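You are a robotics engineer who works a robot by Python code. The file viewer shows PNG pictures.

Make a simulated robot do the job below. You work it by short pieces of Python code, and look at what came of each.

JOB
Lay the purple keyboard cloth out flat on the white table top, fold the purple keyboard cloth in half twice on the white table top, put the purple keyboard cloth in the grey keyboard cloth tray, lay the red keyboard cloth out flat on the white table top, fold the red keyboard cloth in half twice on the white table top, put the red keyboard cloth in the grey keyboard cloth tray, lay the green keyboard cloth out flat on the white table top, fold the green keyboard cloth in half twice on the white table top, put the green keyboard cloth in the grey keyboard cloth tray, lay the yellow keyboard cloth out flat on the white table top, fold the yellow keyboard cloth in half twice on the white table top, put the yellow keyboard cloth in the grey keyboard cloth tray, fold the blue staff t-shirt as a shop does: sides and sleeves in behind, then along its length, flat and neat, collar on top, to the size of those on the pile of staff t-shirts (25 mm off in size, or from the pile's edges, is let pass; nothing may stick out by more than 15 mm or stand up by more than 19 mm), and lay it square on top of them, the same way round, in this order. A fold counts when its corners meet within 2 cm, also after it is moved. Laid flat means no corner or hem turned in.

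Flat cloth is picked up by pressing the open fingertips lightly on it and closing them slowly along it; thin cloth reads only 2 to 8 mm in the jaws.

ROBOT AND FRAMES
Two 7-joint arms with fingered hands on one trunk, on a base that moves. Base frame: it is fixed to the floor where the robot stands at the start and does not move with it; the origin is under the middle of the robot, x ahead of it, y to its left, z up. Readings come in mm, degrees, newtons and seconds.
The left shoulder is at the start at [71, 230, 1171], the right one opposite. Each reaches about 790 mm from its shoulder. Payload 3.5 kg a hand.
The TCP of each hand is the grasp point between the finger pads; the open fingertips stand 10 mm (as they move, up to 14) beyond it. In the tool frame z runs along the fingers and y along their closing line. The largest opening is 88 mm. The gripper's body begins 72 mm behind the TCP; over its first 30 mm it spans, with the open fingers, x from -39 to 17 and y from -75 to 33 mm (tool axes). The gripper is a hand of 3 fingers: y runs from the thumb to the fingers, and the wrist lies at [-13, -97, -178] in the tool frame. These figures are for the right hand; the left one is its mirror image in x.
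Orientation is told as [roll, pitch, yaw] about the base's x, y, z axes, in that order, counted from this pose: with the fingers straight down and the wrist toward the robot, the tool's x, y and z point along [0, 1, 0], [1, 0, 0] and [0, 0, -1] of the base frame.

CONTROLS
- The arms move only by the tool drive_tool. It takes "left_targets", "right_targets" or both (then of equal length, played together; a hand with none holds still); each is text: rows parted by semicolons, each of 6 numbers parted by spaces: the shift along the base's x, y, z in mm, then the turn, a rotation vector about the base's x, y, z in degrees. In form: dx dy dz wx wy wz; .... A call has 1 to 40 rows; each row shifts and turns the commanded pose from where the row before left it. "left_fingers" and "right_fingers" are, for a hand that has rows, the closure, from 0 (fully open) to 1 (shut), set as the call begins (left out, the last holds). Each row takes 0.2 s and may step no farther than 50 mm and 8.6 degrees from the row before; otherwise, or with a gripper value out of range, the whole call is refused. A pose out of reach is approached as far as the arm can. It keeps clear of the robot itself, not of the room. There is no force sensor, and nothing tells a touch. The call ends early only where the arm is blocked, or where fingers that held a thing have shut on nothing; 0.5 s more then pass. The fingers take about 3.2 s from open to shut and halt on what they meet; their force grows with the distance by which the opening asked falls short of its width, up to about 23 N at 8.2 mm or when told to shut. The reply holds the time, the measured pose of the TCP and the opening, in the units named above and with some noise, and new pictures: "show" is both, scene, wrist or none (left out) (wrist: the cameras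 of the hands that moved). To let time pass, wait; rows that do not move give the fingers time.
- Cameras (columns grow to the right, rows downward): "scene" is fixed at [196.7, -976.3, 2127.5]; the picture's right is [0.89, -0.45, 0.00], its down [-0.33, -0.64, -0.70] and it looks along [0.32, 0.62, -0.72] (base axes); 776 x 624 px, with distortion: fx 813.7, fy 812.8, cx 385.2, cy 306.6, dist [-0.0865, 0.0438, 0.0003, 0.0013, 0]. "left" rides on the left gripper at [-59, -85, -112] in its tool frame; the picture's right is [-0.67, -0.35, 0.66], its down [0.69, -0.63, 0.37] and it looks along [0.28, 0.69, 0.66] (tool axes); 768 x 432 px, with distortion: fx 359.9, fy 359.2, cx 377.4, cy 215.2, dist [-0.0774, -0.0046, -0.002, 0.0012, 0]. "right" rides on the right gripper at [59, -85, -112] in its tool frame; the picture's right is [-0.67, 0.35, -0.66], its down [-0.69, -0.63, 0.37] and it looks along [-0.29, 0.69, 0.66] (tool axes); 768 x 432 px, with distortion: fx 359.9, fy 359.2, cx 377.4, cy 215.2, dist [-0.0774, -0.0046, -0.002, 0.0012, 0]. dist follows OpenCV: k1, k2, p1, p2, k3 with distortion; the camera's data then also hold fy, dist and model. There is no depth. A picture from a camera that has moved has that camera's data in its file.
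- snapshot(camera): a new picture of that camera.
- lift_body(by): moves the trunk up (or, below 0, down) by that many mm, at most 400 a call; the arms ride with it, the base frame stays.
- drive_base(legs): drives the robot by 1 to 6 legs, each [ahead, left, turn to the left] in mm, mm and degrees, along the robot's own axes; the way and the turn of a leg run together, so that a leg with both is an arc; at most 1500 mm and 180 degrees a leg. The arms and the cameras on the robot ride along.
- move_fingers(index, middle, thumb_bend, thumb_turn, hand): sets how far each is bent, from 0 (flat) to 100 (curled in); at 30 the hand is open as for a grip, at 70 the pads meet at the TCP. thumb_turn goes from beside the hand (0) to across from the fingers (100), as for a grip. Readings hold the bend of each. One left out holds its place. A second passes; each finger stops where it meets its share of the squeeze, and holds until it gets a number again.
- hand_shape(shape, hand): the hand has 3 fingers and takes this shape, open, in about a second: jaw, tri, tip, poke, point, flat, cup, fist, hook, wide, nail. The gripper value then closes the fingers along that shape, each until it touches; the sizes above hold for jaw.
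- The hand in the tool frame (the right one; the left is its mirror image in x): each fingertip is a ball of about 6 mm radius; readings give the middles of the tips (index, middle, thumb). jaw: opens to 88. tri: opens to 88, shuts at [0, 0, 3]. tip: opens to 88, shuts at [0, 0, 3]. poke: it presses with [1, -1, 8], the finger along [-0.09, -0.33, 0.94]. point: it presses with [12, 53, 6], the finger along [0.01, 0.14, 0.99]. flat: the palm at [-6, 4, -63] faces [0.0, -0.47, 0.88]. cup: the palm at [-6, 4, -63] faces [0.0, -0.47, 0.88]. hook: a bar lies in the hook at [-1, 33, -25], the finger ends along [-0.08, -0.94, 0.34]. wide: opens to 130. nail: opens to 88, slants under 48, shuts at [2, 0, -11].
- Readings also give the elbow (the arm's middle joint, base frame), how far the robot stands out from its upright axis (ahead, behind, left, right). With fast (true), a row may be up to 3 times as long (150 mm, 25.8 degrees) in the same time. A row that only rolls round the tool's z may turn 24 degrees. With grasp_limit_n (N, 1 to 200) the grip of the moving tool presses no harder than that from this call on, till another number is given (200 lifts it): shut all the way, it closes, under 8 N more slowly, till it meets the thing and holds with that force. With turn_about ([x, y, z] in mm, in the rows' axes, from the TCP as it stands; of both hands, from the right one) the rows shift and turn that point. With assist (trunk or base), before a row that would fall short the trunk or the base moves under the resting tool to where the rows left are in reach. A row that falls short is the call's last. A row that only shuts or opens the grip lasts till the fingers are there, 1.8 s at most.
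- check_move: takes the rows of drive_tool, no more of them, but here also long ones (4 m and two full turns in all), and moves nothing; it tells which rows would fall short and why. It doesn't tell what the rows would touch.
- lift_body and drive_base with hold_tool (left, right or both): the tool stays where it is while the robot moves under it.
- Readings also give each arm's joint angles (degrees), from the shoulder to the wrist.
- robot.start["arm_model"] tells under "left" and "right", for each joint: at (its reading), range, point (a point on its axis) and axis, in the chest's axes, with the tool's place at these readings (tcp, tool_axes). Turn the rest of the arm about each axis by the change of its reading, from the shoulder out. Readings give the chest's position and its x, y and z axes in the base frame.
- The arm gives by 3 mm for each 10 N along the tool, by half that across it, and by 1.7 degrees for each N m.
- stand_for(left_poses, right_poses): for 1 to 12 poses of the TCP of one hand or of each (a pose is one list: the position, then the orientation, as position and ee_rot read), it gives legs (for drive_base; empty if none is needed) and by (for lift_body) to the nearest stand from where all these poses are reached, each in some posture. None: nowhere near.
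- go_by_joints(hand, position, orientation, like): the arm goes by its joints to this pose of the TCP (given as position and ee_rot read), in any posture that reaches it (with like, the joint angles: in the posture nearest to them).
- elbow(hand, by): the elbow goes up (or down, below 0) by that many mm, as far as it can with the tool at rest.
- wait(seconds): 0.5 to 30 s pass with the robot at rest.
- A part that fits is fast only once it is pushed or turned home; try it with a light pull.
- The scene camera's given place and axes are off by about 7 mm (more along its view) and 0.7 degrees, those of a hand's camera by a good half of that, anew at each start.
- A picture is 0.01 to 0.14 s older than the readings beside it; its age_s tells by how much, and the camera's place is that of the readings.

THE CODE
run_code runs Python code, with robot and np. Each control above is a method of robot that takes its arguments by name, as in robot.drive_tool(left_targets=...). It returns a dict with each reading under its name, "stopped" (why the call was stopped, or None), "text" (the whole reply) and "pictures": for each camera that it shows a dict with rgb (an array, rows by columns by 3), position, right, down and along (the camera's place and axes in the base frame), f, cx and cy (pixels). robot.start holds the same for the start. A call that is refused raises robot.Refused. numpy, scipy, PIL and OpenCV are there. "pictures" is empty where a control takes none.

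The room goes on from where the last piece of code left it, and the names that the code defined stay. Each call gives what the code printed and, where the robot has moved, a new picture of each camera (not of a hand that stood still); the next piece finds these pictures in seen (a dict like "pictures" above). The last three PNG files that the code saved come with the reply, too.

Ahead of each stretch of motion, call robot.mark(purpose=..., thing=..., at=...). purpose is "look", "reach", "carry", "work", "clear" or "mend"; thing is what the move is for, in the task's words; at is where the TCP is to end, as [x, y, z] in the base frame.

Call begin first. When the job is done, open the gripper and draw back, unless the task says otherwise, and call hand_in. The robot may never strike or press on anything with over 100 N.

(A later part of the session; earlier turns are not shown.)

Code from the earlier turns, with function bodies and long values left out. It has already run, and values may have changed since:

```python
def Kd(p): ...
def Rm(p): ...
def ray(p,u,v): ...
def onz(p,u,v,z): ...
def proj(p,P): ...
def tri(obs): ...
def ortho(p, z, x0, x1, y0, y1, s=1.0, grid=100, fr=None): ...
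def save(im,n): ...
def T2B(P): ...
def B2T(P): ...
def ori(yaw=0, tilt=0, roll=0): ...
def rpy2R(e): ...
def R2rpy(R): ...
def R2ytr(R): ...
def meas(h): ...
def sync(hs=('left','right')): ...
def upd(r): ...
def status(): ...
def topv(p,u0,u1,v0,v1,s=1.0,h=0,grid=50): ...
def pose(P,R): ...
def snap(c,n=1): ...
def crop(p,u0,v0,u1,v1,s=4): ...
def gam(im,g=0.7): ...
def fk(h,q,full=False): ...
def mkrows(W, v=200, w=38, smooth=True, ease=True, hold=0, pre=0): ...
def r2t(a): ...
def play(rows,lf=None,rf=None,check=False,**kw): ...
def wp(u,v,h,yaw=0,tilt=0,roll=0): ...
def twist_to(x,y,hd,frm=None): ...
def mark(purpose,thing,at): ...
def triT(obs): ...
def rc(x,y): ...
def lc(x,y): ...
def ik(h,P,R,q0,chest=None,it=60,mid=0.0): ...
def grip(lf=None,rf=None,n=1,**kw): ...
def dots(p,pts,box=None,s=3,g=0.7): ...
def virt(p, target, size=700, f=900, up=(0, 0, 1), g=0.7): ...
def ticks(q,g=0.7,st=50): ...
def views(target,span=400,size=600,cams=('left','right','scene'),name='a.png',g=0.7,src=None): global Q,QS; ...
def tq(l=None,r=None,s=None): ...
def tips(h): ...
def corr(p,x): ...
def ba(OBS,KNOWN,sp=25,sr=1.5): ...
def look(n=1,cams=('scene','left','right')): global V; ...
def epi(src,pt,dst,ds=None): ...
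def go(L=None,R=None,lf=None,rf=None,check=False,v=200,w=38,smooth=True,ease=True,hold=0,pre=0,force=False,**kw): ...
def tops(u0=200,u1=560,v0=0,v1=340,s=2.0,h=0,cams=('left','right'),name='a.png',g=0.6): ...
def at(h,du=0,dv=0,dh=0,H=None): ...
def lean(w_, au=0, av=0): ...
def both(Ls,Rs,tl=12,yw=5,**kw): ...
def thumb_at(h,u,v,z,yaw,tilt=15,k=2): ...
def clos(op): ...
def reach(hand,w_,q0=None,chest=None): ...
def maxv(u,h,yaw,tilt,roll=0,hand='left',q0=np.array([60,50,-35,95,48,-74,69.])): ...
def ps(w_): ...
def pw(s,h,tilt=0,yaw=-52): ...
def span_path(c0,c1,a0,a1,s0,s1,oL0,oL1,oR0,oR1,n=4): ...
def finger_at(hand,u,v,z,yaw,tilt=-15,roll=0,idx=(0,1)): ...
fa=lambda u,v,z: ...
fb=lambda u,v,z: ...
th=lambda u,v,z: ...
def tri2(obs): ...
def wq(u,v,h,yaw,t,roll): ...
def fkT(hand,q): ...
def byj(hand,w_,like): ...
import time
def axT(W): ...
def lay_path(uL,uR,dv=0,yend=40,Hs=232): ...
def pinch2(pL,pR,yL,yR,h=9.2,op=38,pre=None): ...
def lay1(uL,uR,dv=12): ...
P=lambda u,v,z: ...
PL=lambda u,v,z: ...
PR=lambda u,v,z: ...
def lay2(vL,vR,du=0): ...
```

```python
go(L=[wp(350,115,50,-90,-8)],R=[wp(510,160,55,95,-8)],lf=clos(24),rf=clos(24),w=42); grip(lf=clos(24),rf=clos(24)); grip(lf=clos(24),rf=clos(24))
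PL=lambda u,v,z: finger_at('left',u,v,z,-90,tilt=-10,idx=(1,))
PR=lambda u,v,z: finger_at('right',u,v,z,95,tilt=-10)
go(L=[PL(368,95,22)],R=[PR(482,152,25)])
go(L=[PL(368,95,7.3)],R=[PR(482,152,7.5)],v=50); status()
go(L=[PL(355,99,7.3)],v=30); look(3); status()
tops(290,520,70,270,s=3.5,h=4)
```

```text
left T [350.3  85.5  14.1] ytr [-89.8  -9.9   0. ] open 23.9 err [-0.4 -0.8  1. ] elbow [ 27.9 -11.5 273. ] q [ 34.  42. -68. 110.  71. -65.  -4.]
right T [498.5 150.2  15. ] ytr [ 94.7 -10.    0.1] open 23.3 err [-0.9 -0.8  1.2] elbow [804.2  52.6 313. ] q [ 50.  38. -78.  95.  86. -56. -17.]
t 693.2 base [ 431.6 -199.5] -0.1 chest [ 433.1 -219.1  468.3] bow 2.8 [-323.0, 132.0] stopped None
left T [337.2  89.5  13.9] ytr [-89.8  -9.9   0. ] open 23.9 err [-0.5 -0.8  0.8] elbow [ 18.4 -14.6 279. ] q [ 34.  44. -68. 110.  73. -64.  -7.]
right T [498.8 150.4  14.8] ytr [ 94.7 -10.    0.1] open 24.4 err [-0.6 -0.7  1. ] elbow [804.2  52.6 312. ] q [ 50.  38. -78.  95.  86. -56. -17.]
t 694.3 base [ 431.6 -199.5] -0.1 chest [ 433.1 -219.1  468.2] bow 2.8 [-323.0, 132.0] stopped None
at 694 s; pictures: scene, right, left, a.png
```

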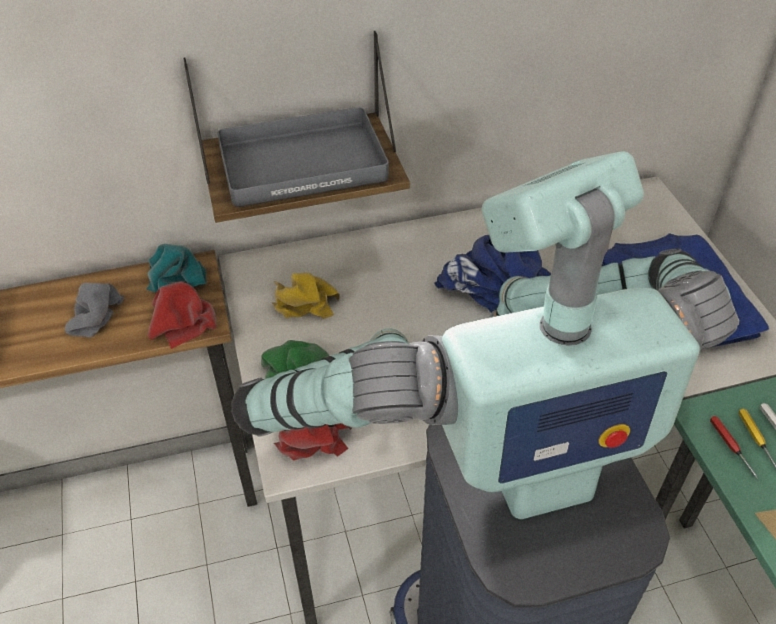

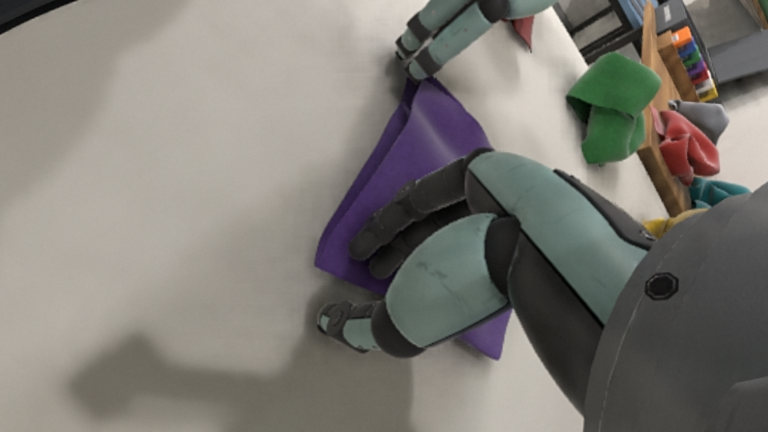

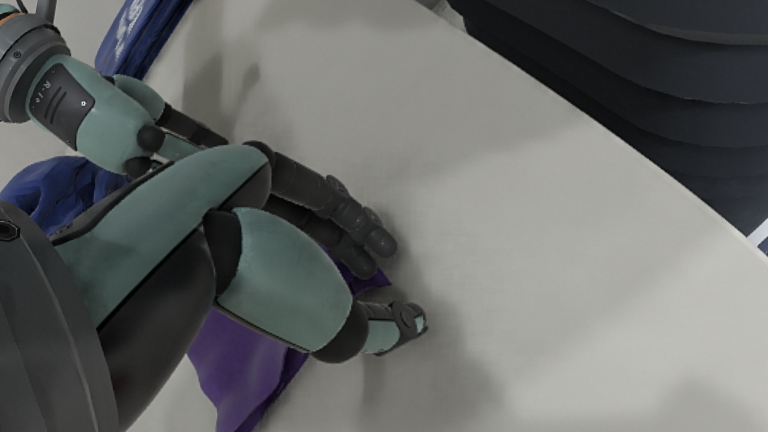

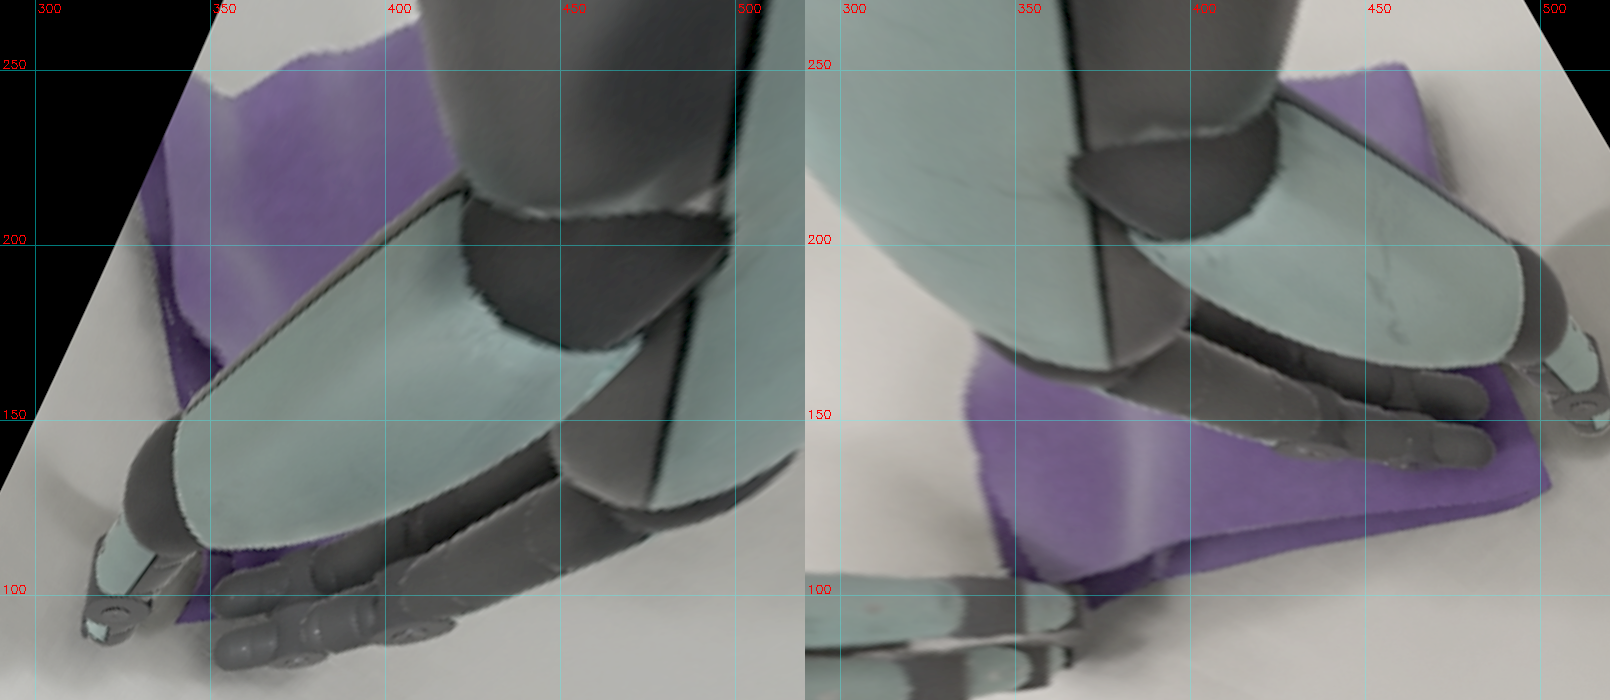

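```python
go(L=[at('left',0,0,20),wp(325,140,75,-65,3)],v=120); time.sleep(.3); look(4); status()
tops(290,520,70,270,s=3.5,h=4)
views((355,105,5),80,size=600,cams=('left','right'),name='b.png',g=0.5)
```

```text
left T [324.7 139.8  75.4] ytr [-64.9   3.    0. ] open 23.9 err [-0.3 -0.2  0.4] elbow [-16.7 -47.4 291. ] q [ 27.  52. -55. 118.  65. -53.  10.]
right T [498.6 150.4  15.1] ytr [ 94.7 -10.    0.1] open 23.3 err [-0.8 -0.6  1.3] elbow [804.2  52.6 313. ] q [ 50.  38. -78.  95.  86. -56. -17.]
t 696.5 base [ 431.6 -199.5] -0.1 chest [ 432.9 -219.1  468.2] bow 2.8 [-323.0, 132.0] stopped None
at 697 s; pictures: scene, left, a.png, b.png
```

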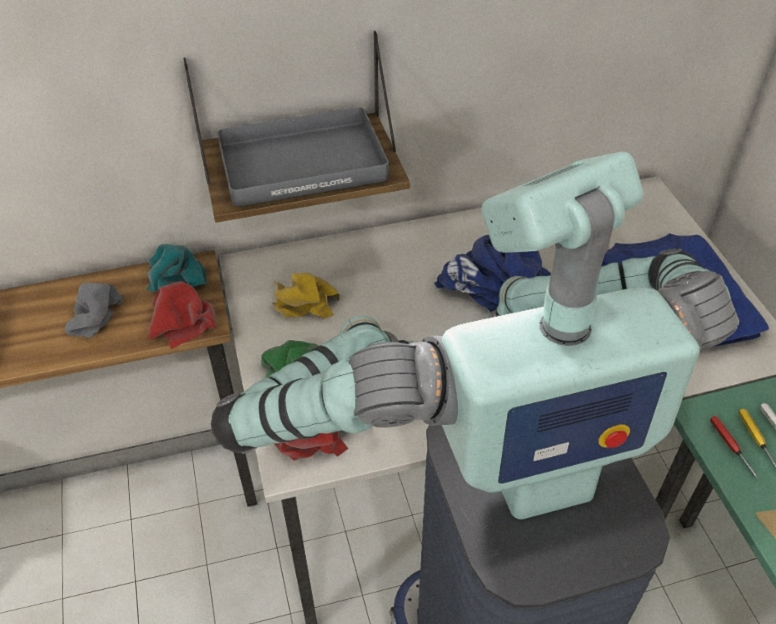

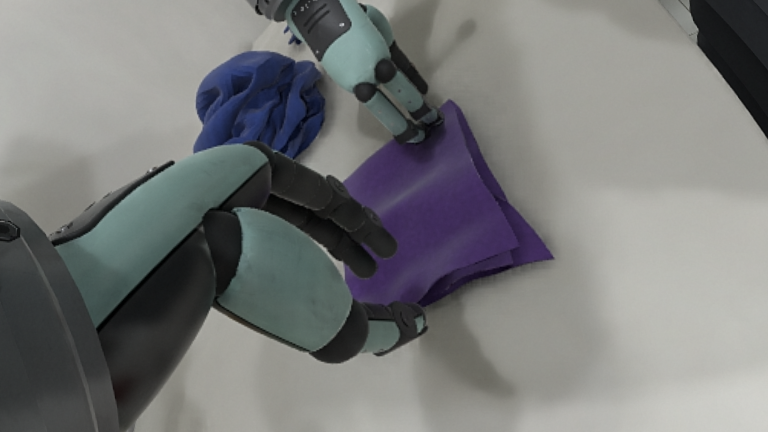

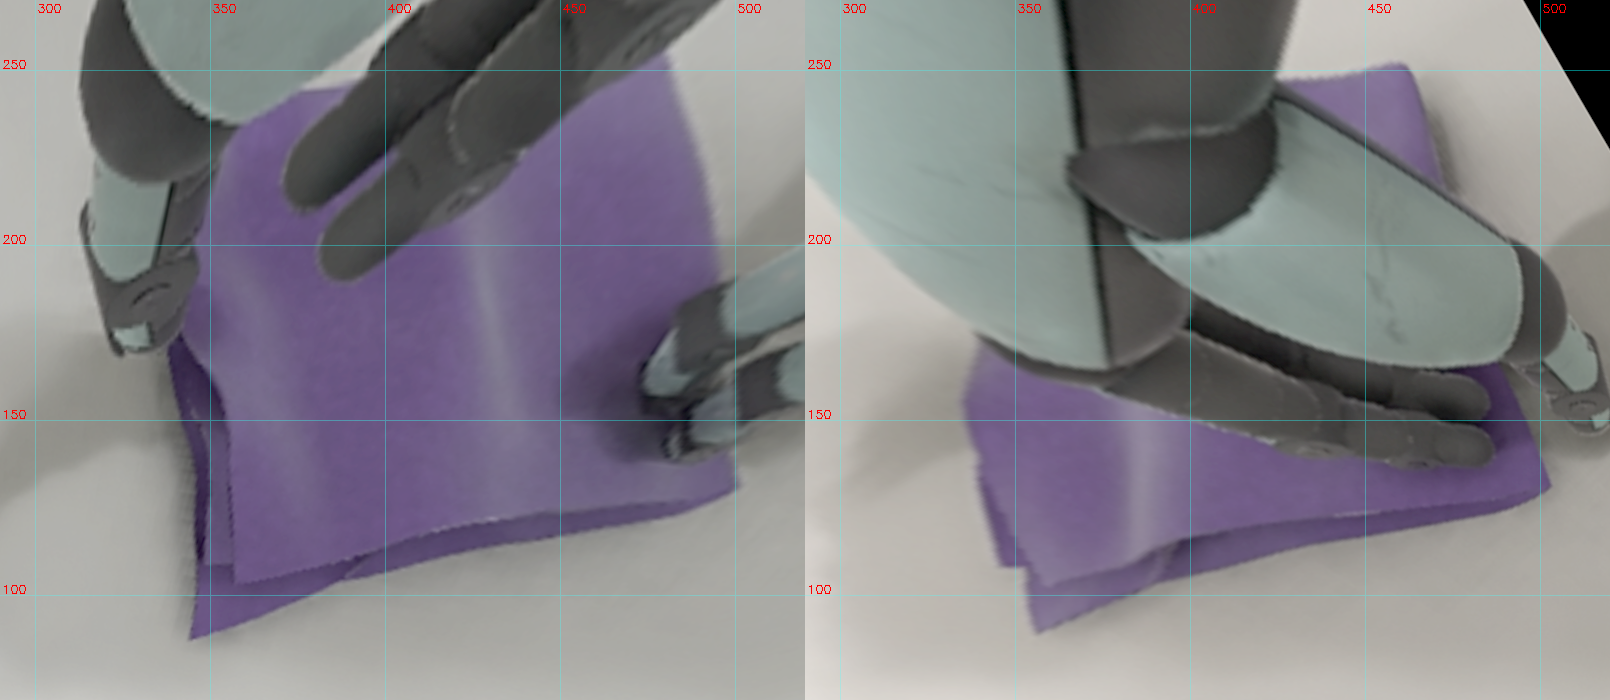

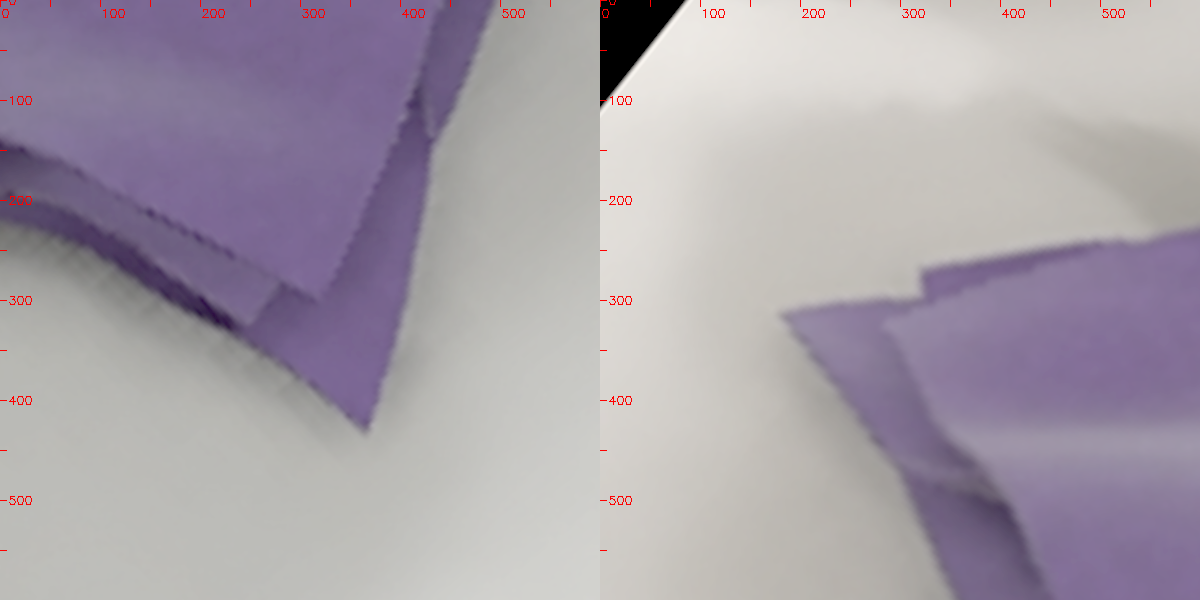

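```python
PL=lambda u,v,z: finger_at('left',u,v,z,-78,tilt=-10)
go(L=[PL(346,205,35),PL(347,200,12)],v=100)
go(L=[PL(355,160,11.5),PL(362,120,11.5)],v=50); look(2)
tops(290,520,70,270,s=3.5,h=4,name='c.png')
go(L=[at('left',0,0,20),wp(325,140,75,-65,3)],v=120); time.sleep(.3); look(4); status()
tops(290,520,70,270,s=3.5,h=4)
```

```text
left T [324.1 140.2  76. ] ytr [-64.8   3.   -0. ] open 23.4 err [-0.9  0.2  1. ] elbow [-18.2 -44.7 295. ] q [ 28.  52. -56. 118.  64. -52.  11.]
right T [498.5 150.7  15.1] ytr [ 94.7 -10.    0. ] open 22.8 err [-0.9 -0.3  1.3] elbow [805.2  52.8 312. ] q [ 50.  38. -78.  95.  86. -56. -17.]
t 702.2 base [ 431.6 -199.5] -0.1 chest [ 432.7 -218.9  467.7] bow 2.8 [-323.0, 132.0] stopped None
at 702 s; pictures: scene, c.png, a.png
```

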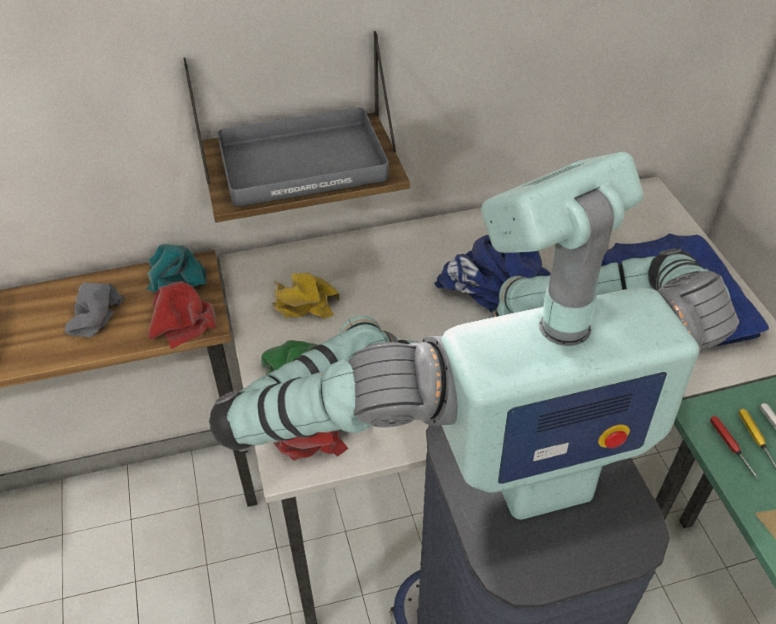

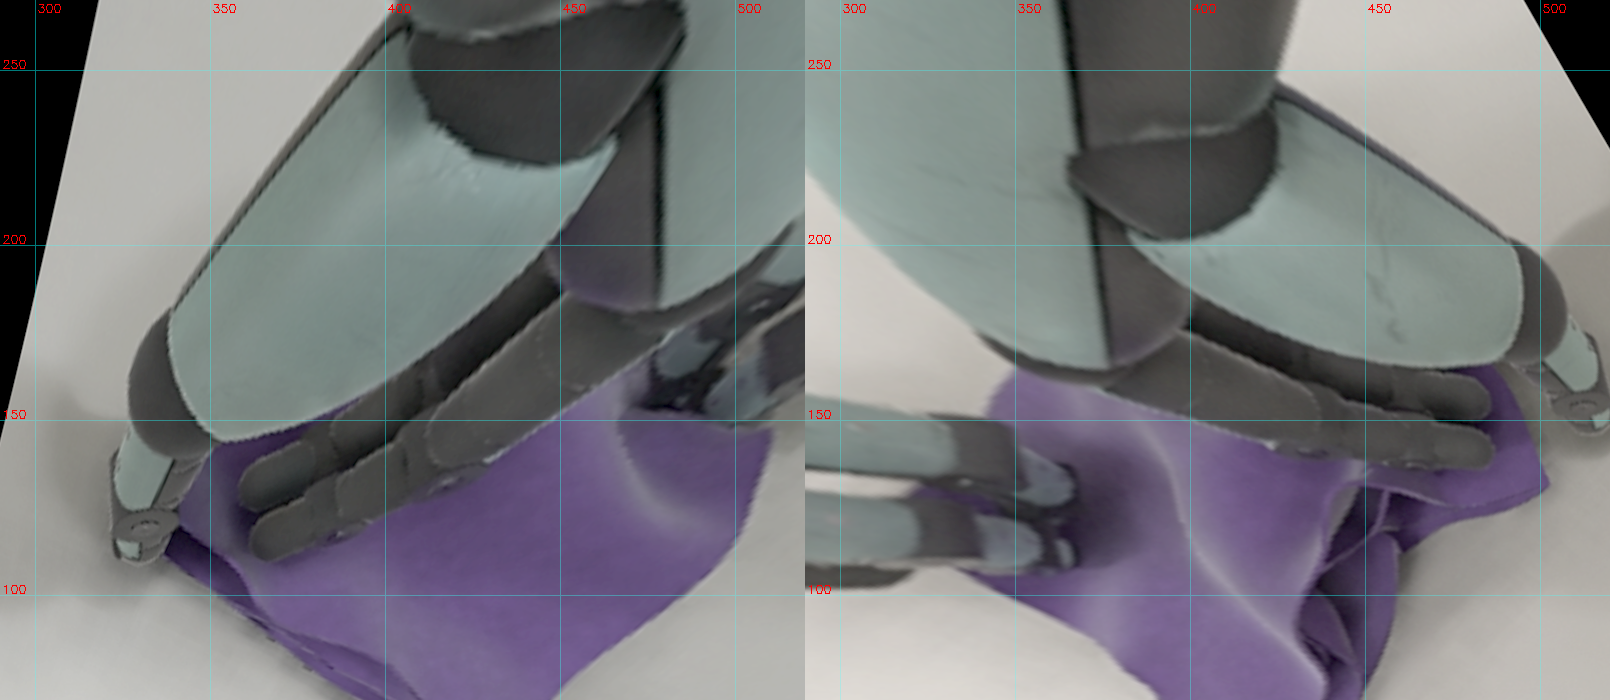

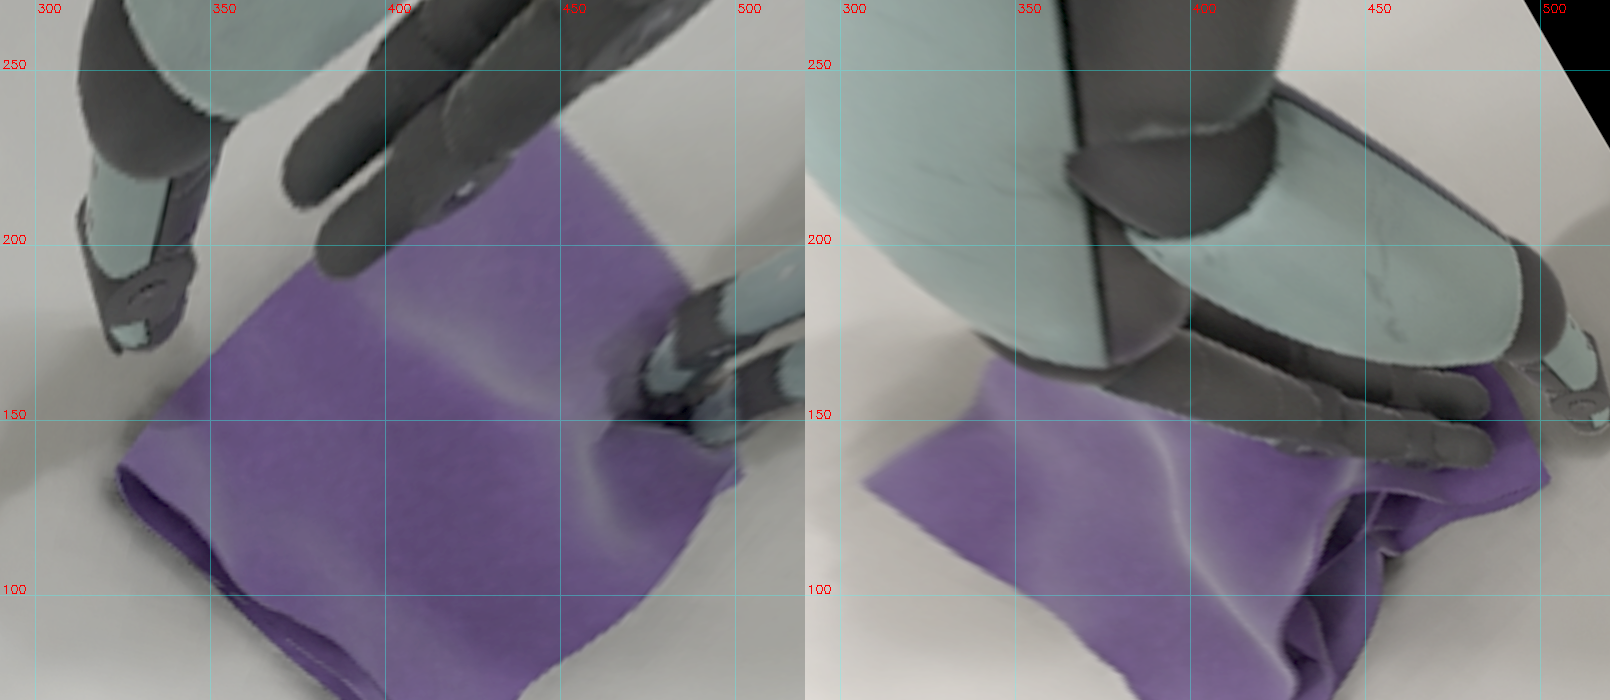

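```python
go(L=[wp(330,110,90,-65,3),wp(330,110,95,-65,3)],R=[at('right',4,0,25),wp(540,130,90,80,8)],v=120); time.sleep(.5); look(4); status()
tops(290,540,20,260,s=3.2,h=4)
```

```text
left T [330.1 109.8  95.9] ytr [-64.9   3.    0. ] open 23.4 err [ 0.1 -0.2  0.9] elbow [-26.2 -55.5 296. ] q [ 25.  54. -55. 126.  61. -57.  18.]
right T [539.5 129.9  89.5] ytr [79.9  7.6 -0.1] open 23.0 err [-0.5 -0.1 -0.5] elbow [898.  -14.7 341. ] q [ 39.  59. -67. 116.  83. -39. -16.]
t 704.5 base [ 431.6 -199.5] -0.1 chest [ 433.4 -219.1  467.7] bow 2.8 [-323.0, 132.0] stopped None
at 705 s; pictures: scene, right, left, a.png
```

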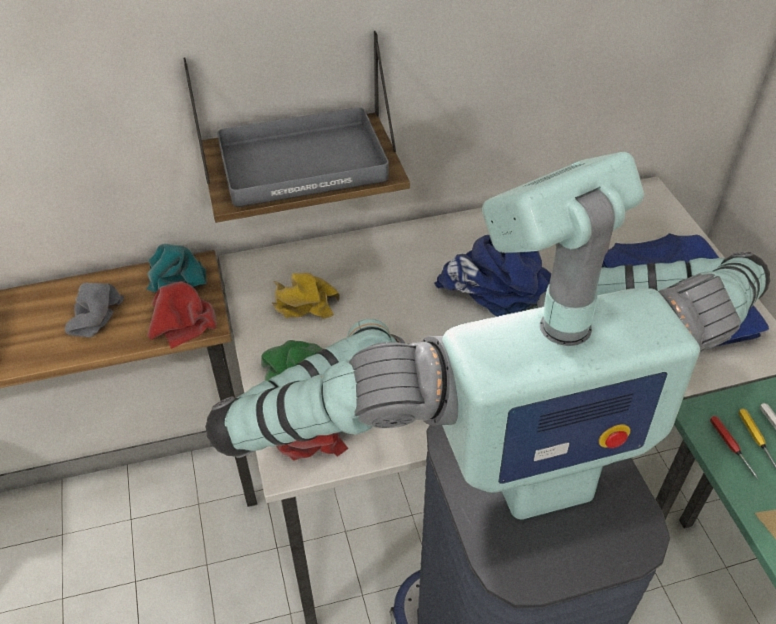

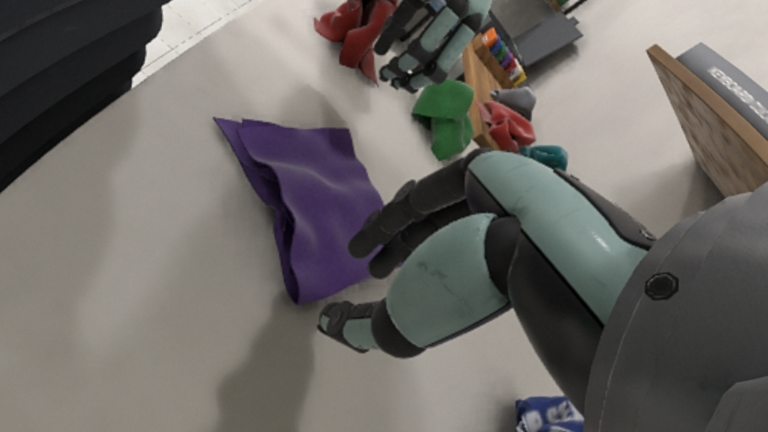

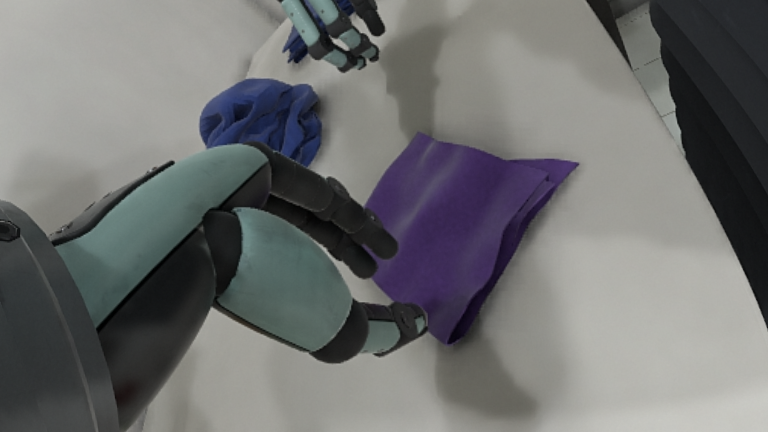

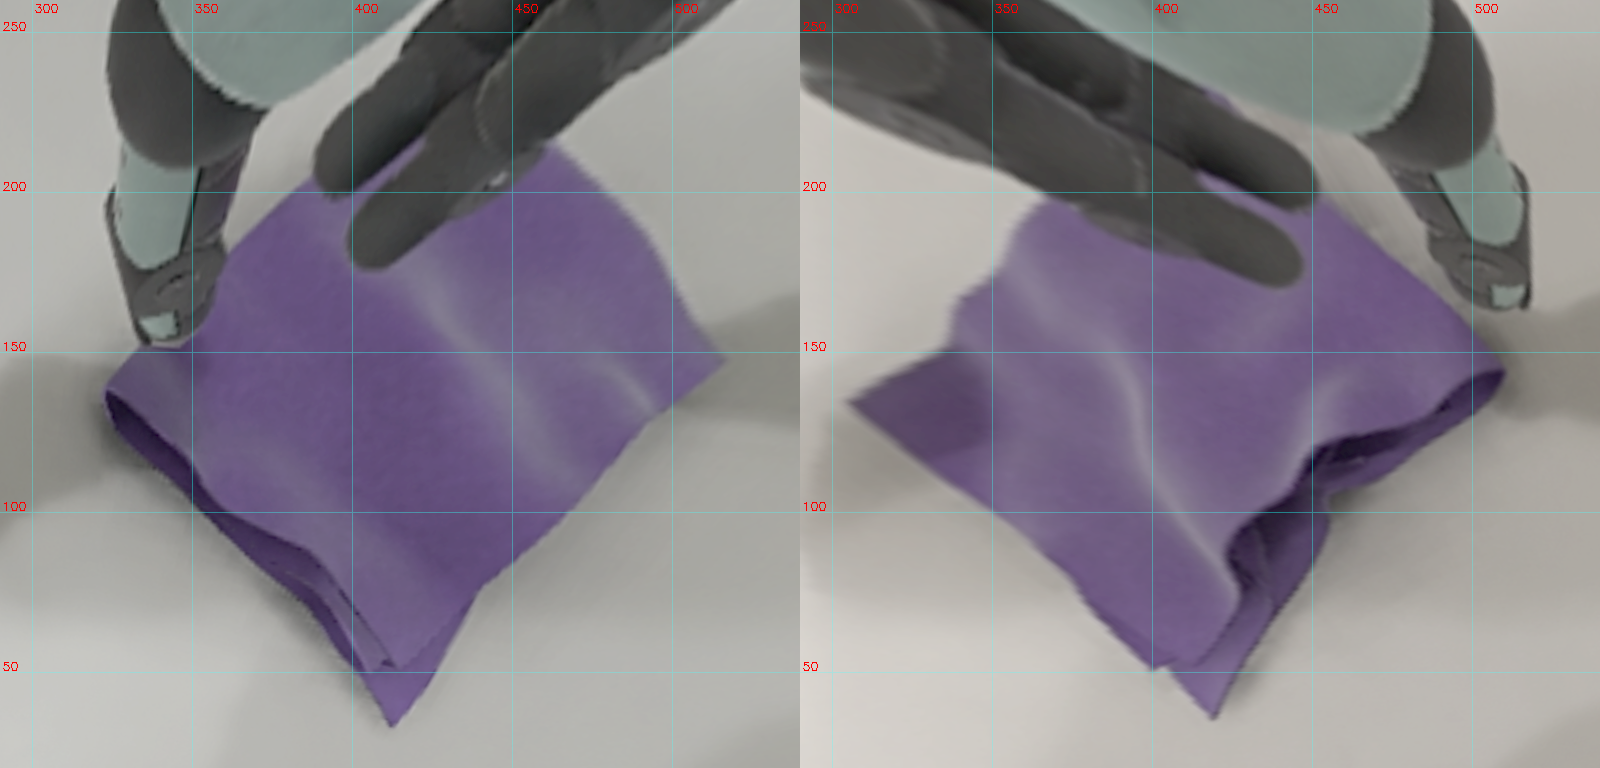

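```python
mark('reach','folded purple keyboard cloth',(410,164,10.5))
L=[wp(260,110,120,-55,10),wp(215,100,130,-50,10),wp(210,100,130,-50,10)]
R=[wp(450,155,70,115,3),wp(410,164,32,134,1.5),wp(410,164,10.5,134,1.5)]
R2=[wp(388,120,10.5,112,1.5),wp(362,62,10.5,90,1.5)]
if go(L=L,R=R,check=True):
    go(L=L,R=R,rf=clos(56),lf=clos(50),w=42); status()
    mark('carry','slide the folded purple keyboard cloth to the table edge',(362,62,10.5))
    go(R=R2,v=70); look(3); status()
    tops(230,480,-70,170,s=3.2,h=3)
```

```text
9 rows: every row is in reach
left T [209.8 100.3 130.8] ytr [-49.8  10.1  -0.1] open 48.5 err [-0.2  0.3  0.8] elbow [ -97.2 -151.1  388. ] q [  3.  78. -37. 133.  56. -31.  17.]
right T [408.6 163.2  12.3] ytr [133.9   0.8  -0.2] open 57.2 err [-1.4 -0.8  1.8] elbow [686.9  81.2 299. ] q [ 56.  16. -75.  62. 122. -77. -69.]
t 707.5 base [ 431.6 -199.5] -0.1 chest [ 431.8 -219.8  467.7] bow 2.8 [-323.0, 132.0] stopped None
left T [209.9 100.3 130.9] ytr [-49.8  10.1  -0.1] open 48.5 err [-0.1  0.3  0.9] elbow [ -97.4 -150.1  388. ] q [  3.  78. -37. 133.  56. -31.  16.]
right T [361.   62.3  11.9] ytr [90.1  1.  -0.1] open 45.0 err [-1.   0.3  1.4] elbow [738.9  32.8 255. ] q [ 43.  23. -81.  99.  60. -50.   7.]
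t 709.9 base [ 431.6 -199.5] -0.1 chest [ 432.1 -219.9  467.5] bow 2.8 [-323.0, 132.0] stopped None
at 710 s; pictures: scene, right, left, a.png
```

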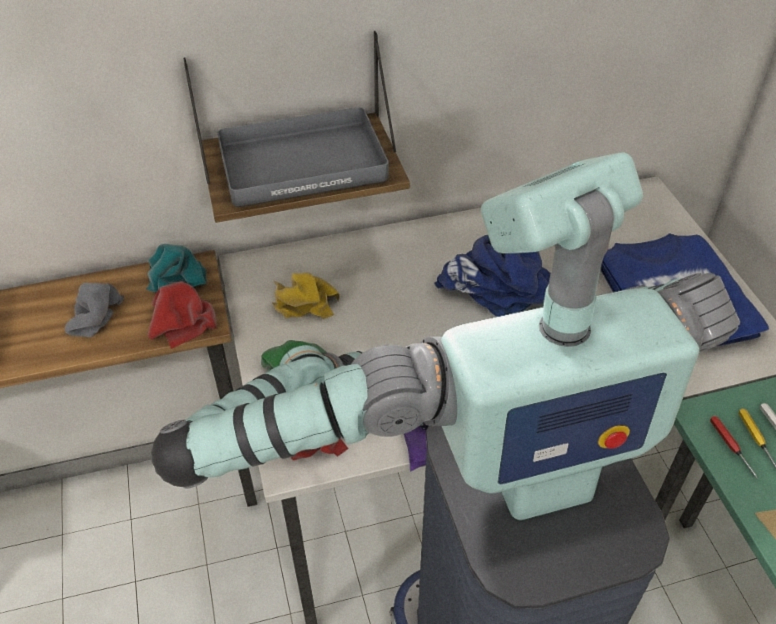

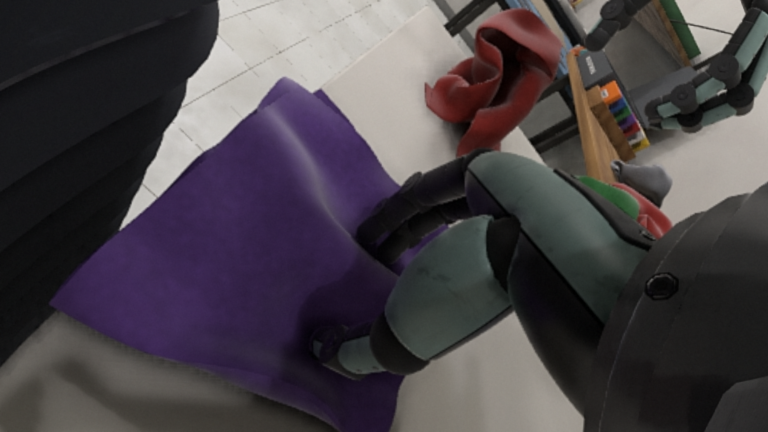

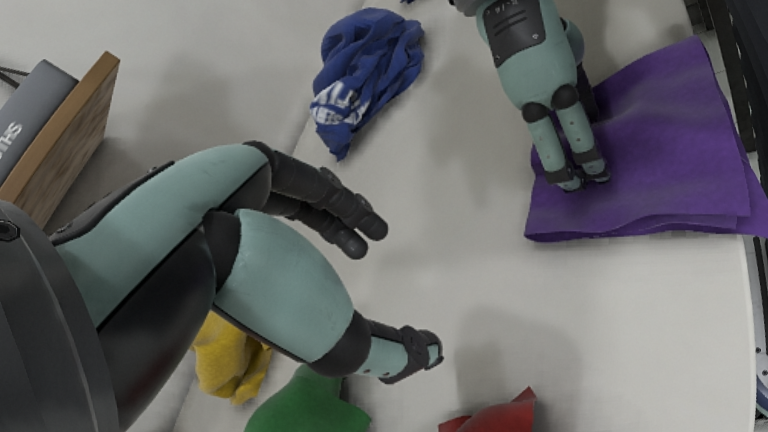

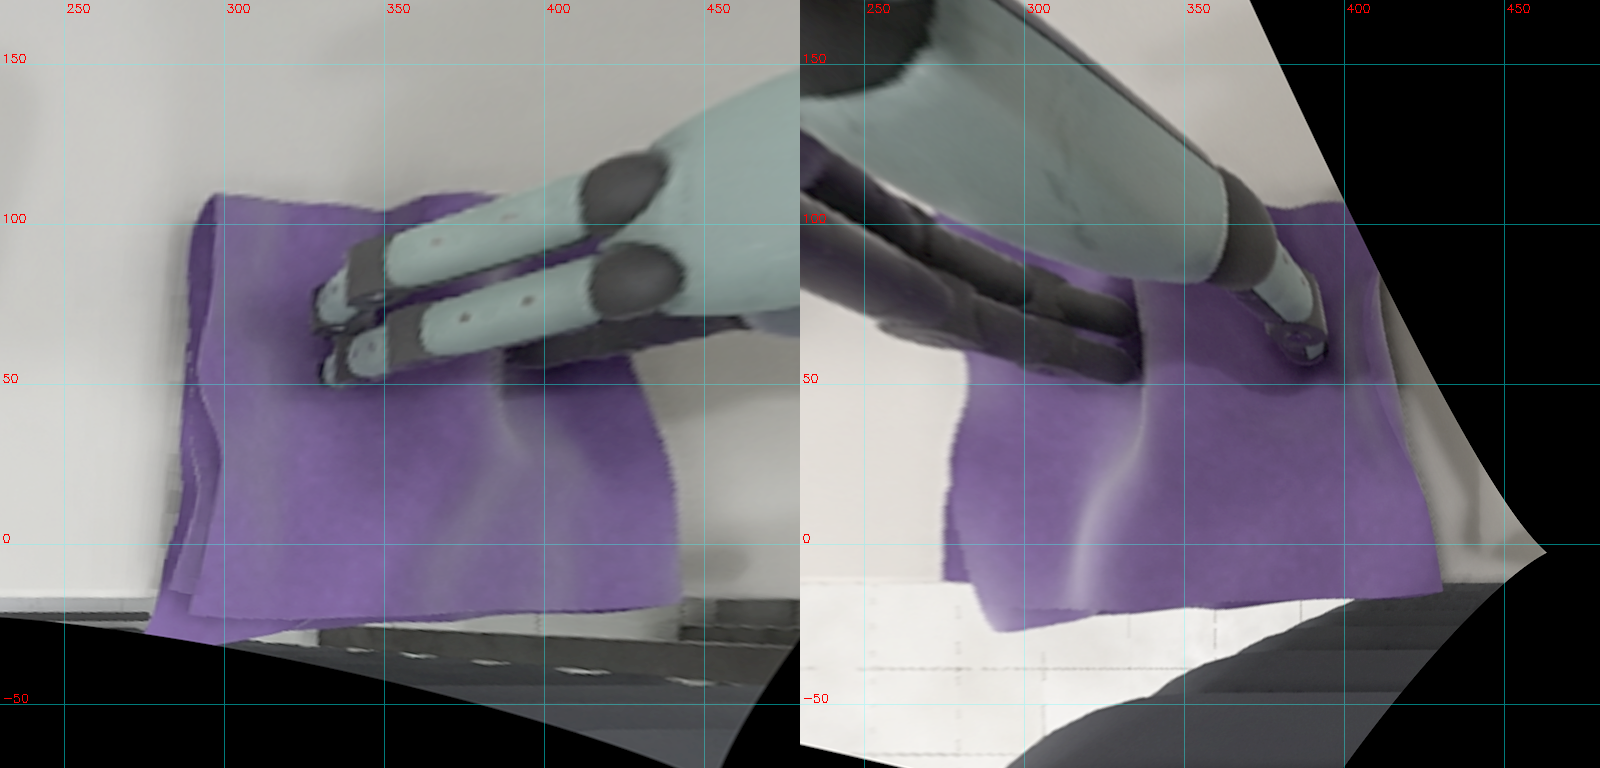

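```python
mark('reach','overhanging edge of the folded purple keyboard cloth',(362,62,10.5))
r=robot.drive_base(legs=[[-200,82,0]],hold_tool='right'); upd(r); sync(); print(r['stopped']); status(); look(2)
tops(230,480,-70,170,s=3.2,h=3)
```

```text
None
left T [128.9 -93.  131.1] ytr [-49.8  10.1  -0.1] open 48.6 err [0. 0. 0.] elbow [-178.5 -343.8  388. ] q [  3.  78. -37. 133.  56. -31.  16.]
right T [361.3  67.7  12.3] ytr [90.   1.1  0.1] open 44.5 err [0. 0. 0.] elbow [ 641.1 -115.3  301. ] q [ 54.  22. -70.  60. 110. -53. -48.]
t 714.7 base [ 351.7 -401.3] -0.3 chest [ 351.1 -413.5  467.5] bow 2.8 [-323.0, 132.0] stopped None
at 715 s; pictures: scene, right, left, a.png
```

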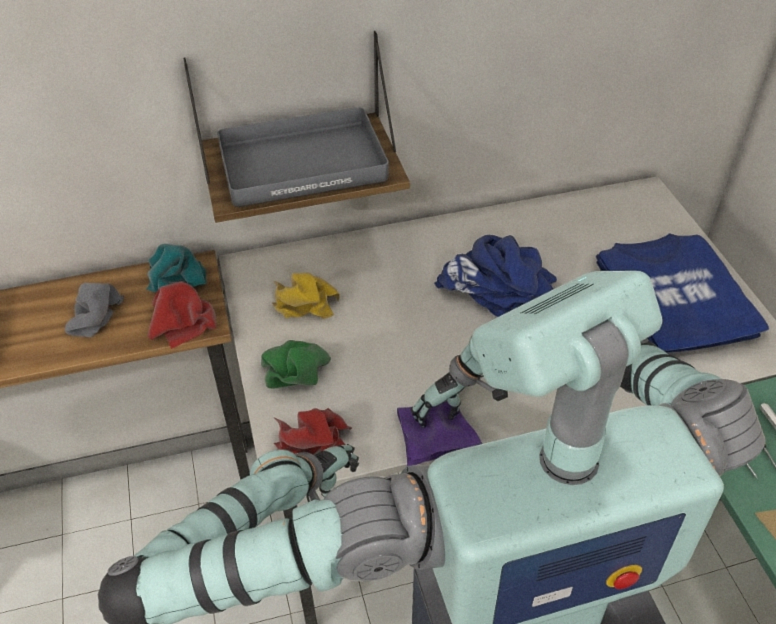

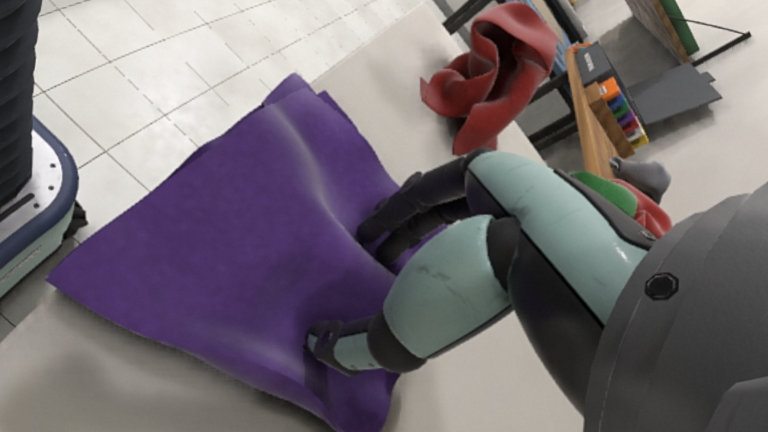

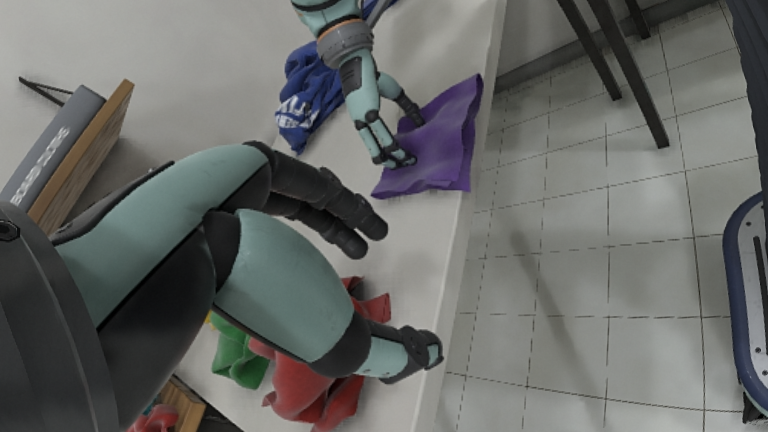

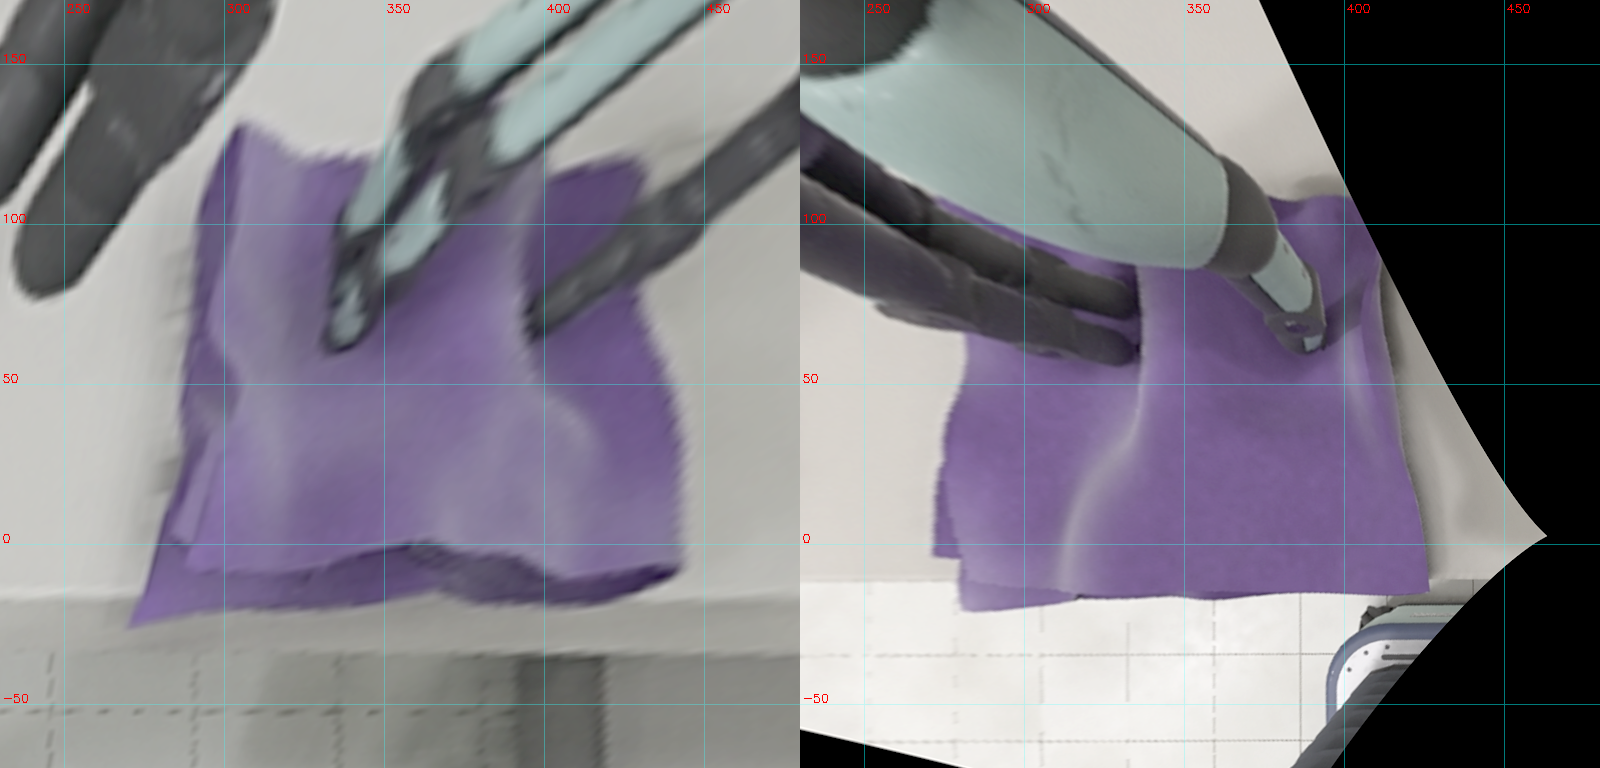

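```python
L=[wp(200,-100,90,-35,28),wq(270,-95,12,0,55,-25)]
R=[wp(362,52,10.5,90,1.5),wp(362,38,10.5,90,1.5)]
print(axT(L[1]))
if go(L=L,R=R,check=True):
    go(L=L,R=R,rf=clos(62),lf=clos(52),v=150); time.sleep(.5); look(3); status()
    views((295,-30,0),140,size=600,g=0.55)
```

```text
[[-0.91, 0.35, -0.24], [-0.0, 0.57, 0.82], [0.42, 0.74, -0.52]]
9 rows: left hand would fall short: row 8, 9 (row 8: the arm would meet the robot's body; short by 8.0 mm and 3.0 degrees; the last pose is in reach with the trunk moved by -50.0 mm; with assist the robot looks for a place from which the rows are in reach)
at 715 s; pictures: scene
```

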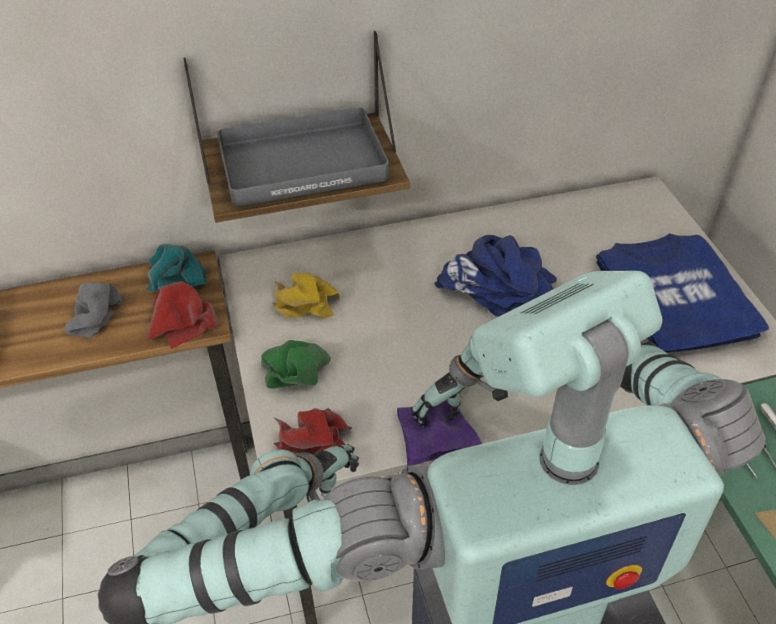

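```python
for roll,t in ((-25,55),(-35,50),(-30,45)):
    L=[wp(190,-80,90,-40,25),wq(235,-50,20,0,t,roll),wq(262,-42,4,0,t,roll),wq(298,-28,4,0,t,roll)]
    print(roll,t); go(L=L,check=True)
```

```text
-25 55
11 rows: left hand would fall short: row 10 (row 10: the arm would meet the robot's body; short by 26.0 mm and 0.0 degrees; the last pose is in reach with the trunk moved by -50.0 mm; with assist the robot looks for a place from which the rows are in reach)
-35 50
11 rows: every row is in reach
-30 45
11 rows: every row is in reach
at 715 s; pictures: scene
```

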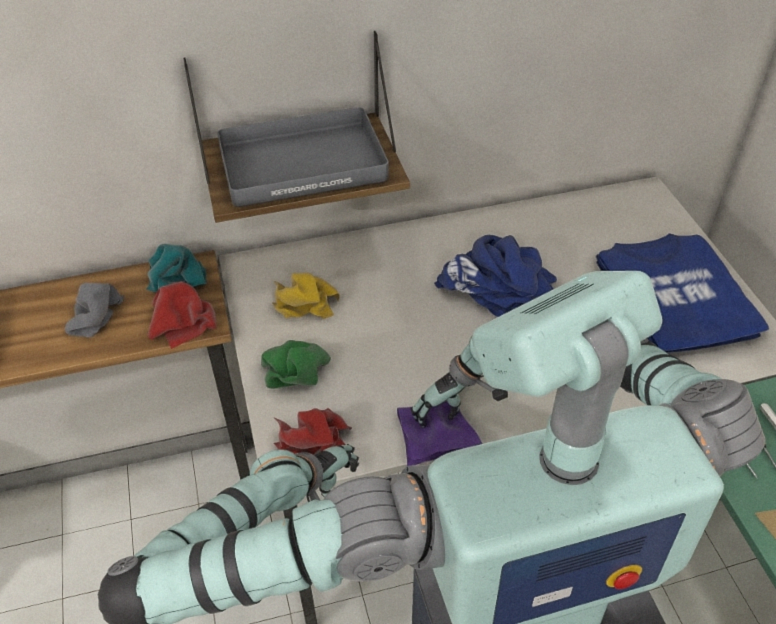

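```python
L=[wp(190,-80,90,-40,25),wq(225,-50,20,0,50,-35),wq(242,-44,4,0,50,-35)]
R=[wp(362,58,10.5,90,1.5),wp(362,45,10.5,90,1.5),wp(362,38,10.5,90,1.5)]
mark('reach','overhanging edge of the folded purple keyboard cloth',(298,-26,6))
go(L=L,R=R,rf=clos(62),lf=clos(52),v=150); time.sleep(.5); look(3); status()
views((295,-30,0),140,size=600,g=0.55)
```

```text
left T [242.  -44.4   4. ] ytr [ -0.   49.9 -35. ] open 52.8 err [-0.  -0.4  0. ] elbow [  10.4 -416.7  185. ] q [ -9.  23. -36.  84.  12.  37.   4.]
right T [362.   39.3  12.4] ytr [90.   1.1 -0.1] open 41.1 err [0.  1.3 1.9] elbow [ 664.1 -122.8  299. ] q [ 52.  27. -72.  70. 104. -49. -41.]
t 717.9 base [ 351.8 -401.1] -0.3 chest [ 351.8 -413.   467.5] bow 2.8 [-323.0, 132.0] stopped None
at 718 s; pictures: scene, right, left, a.png
```

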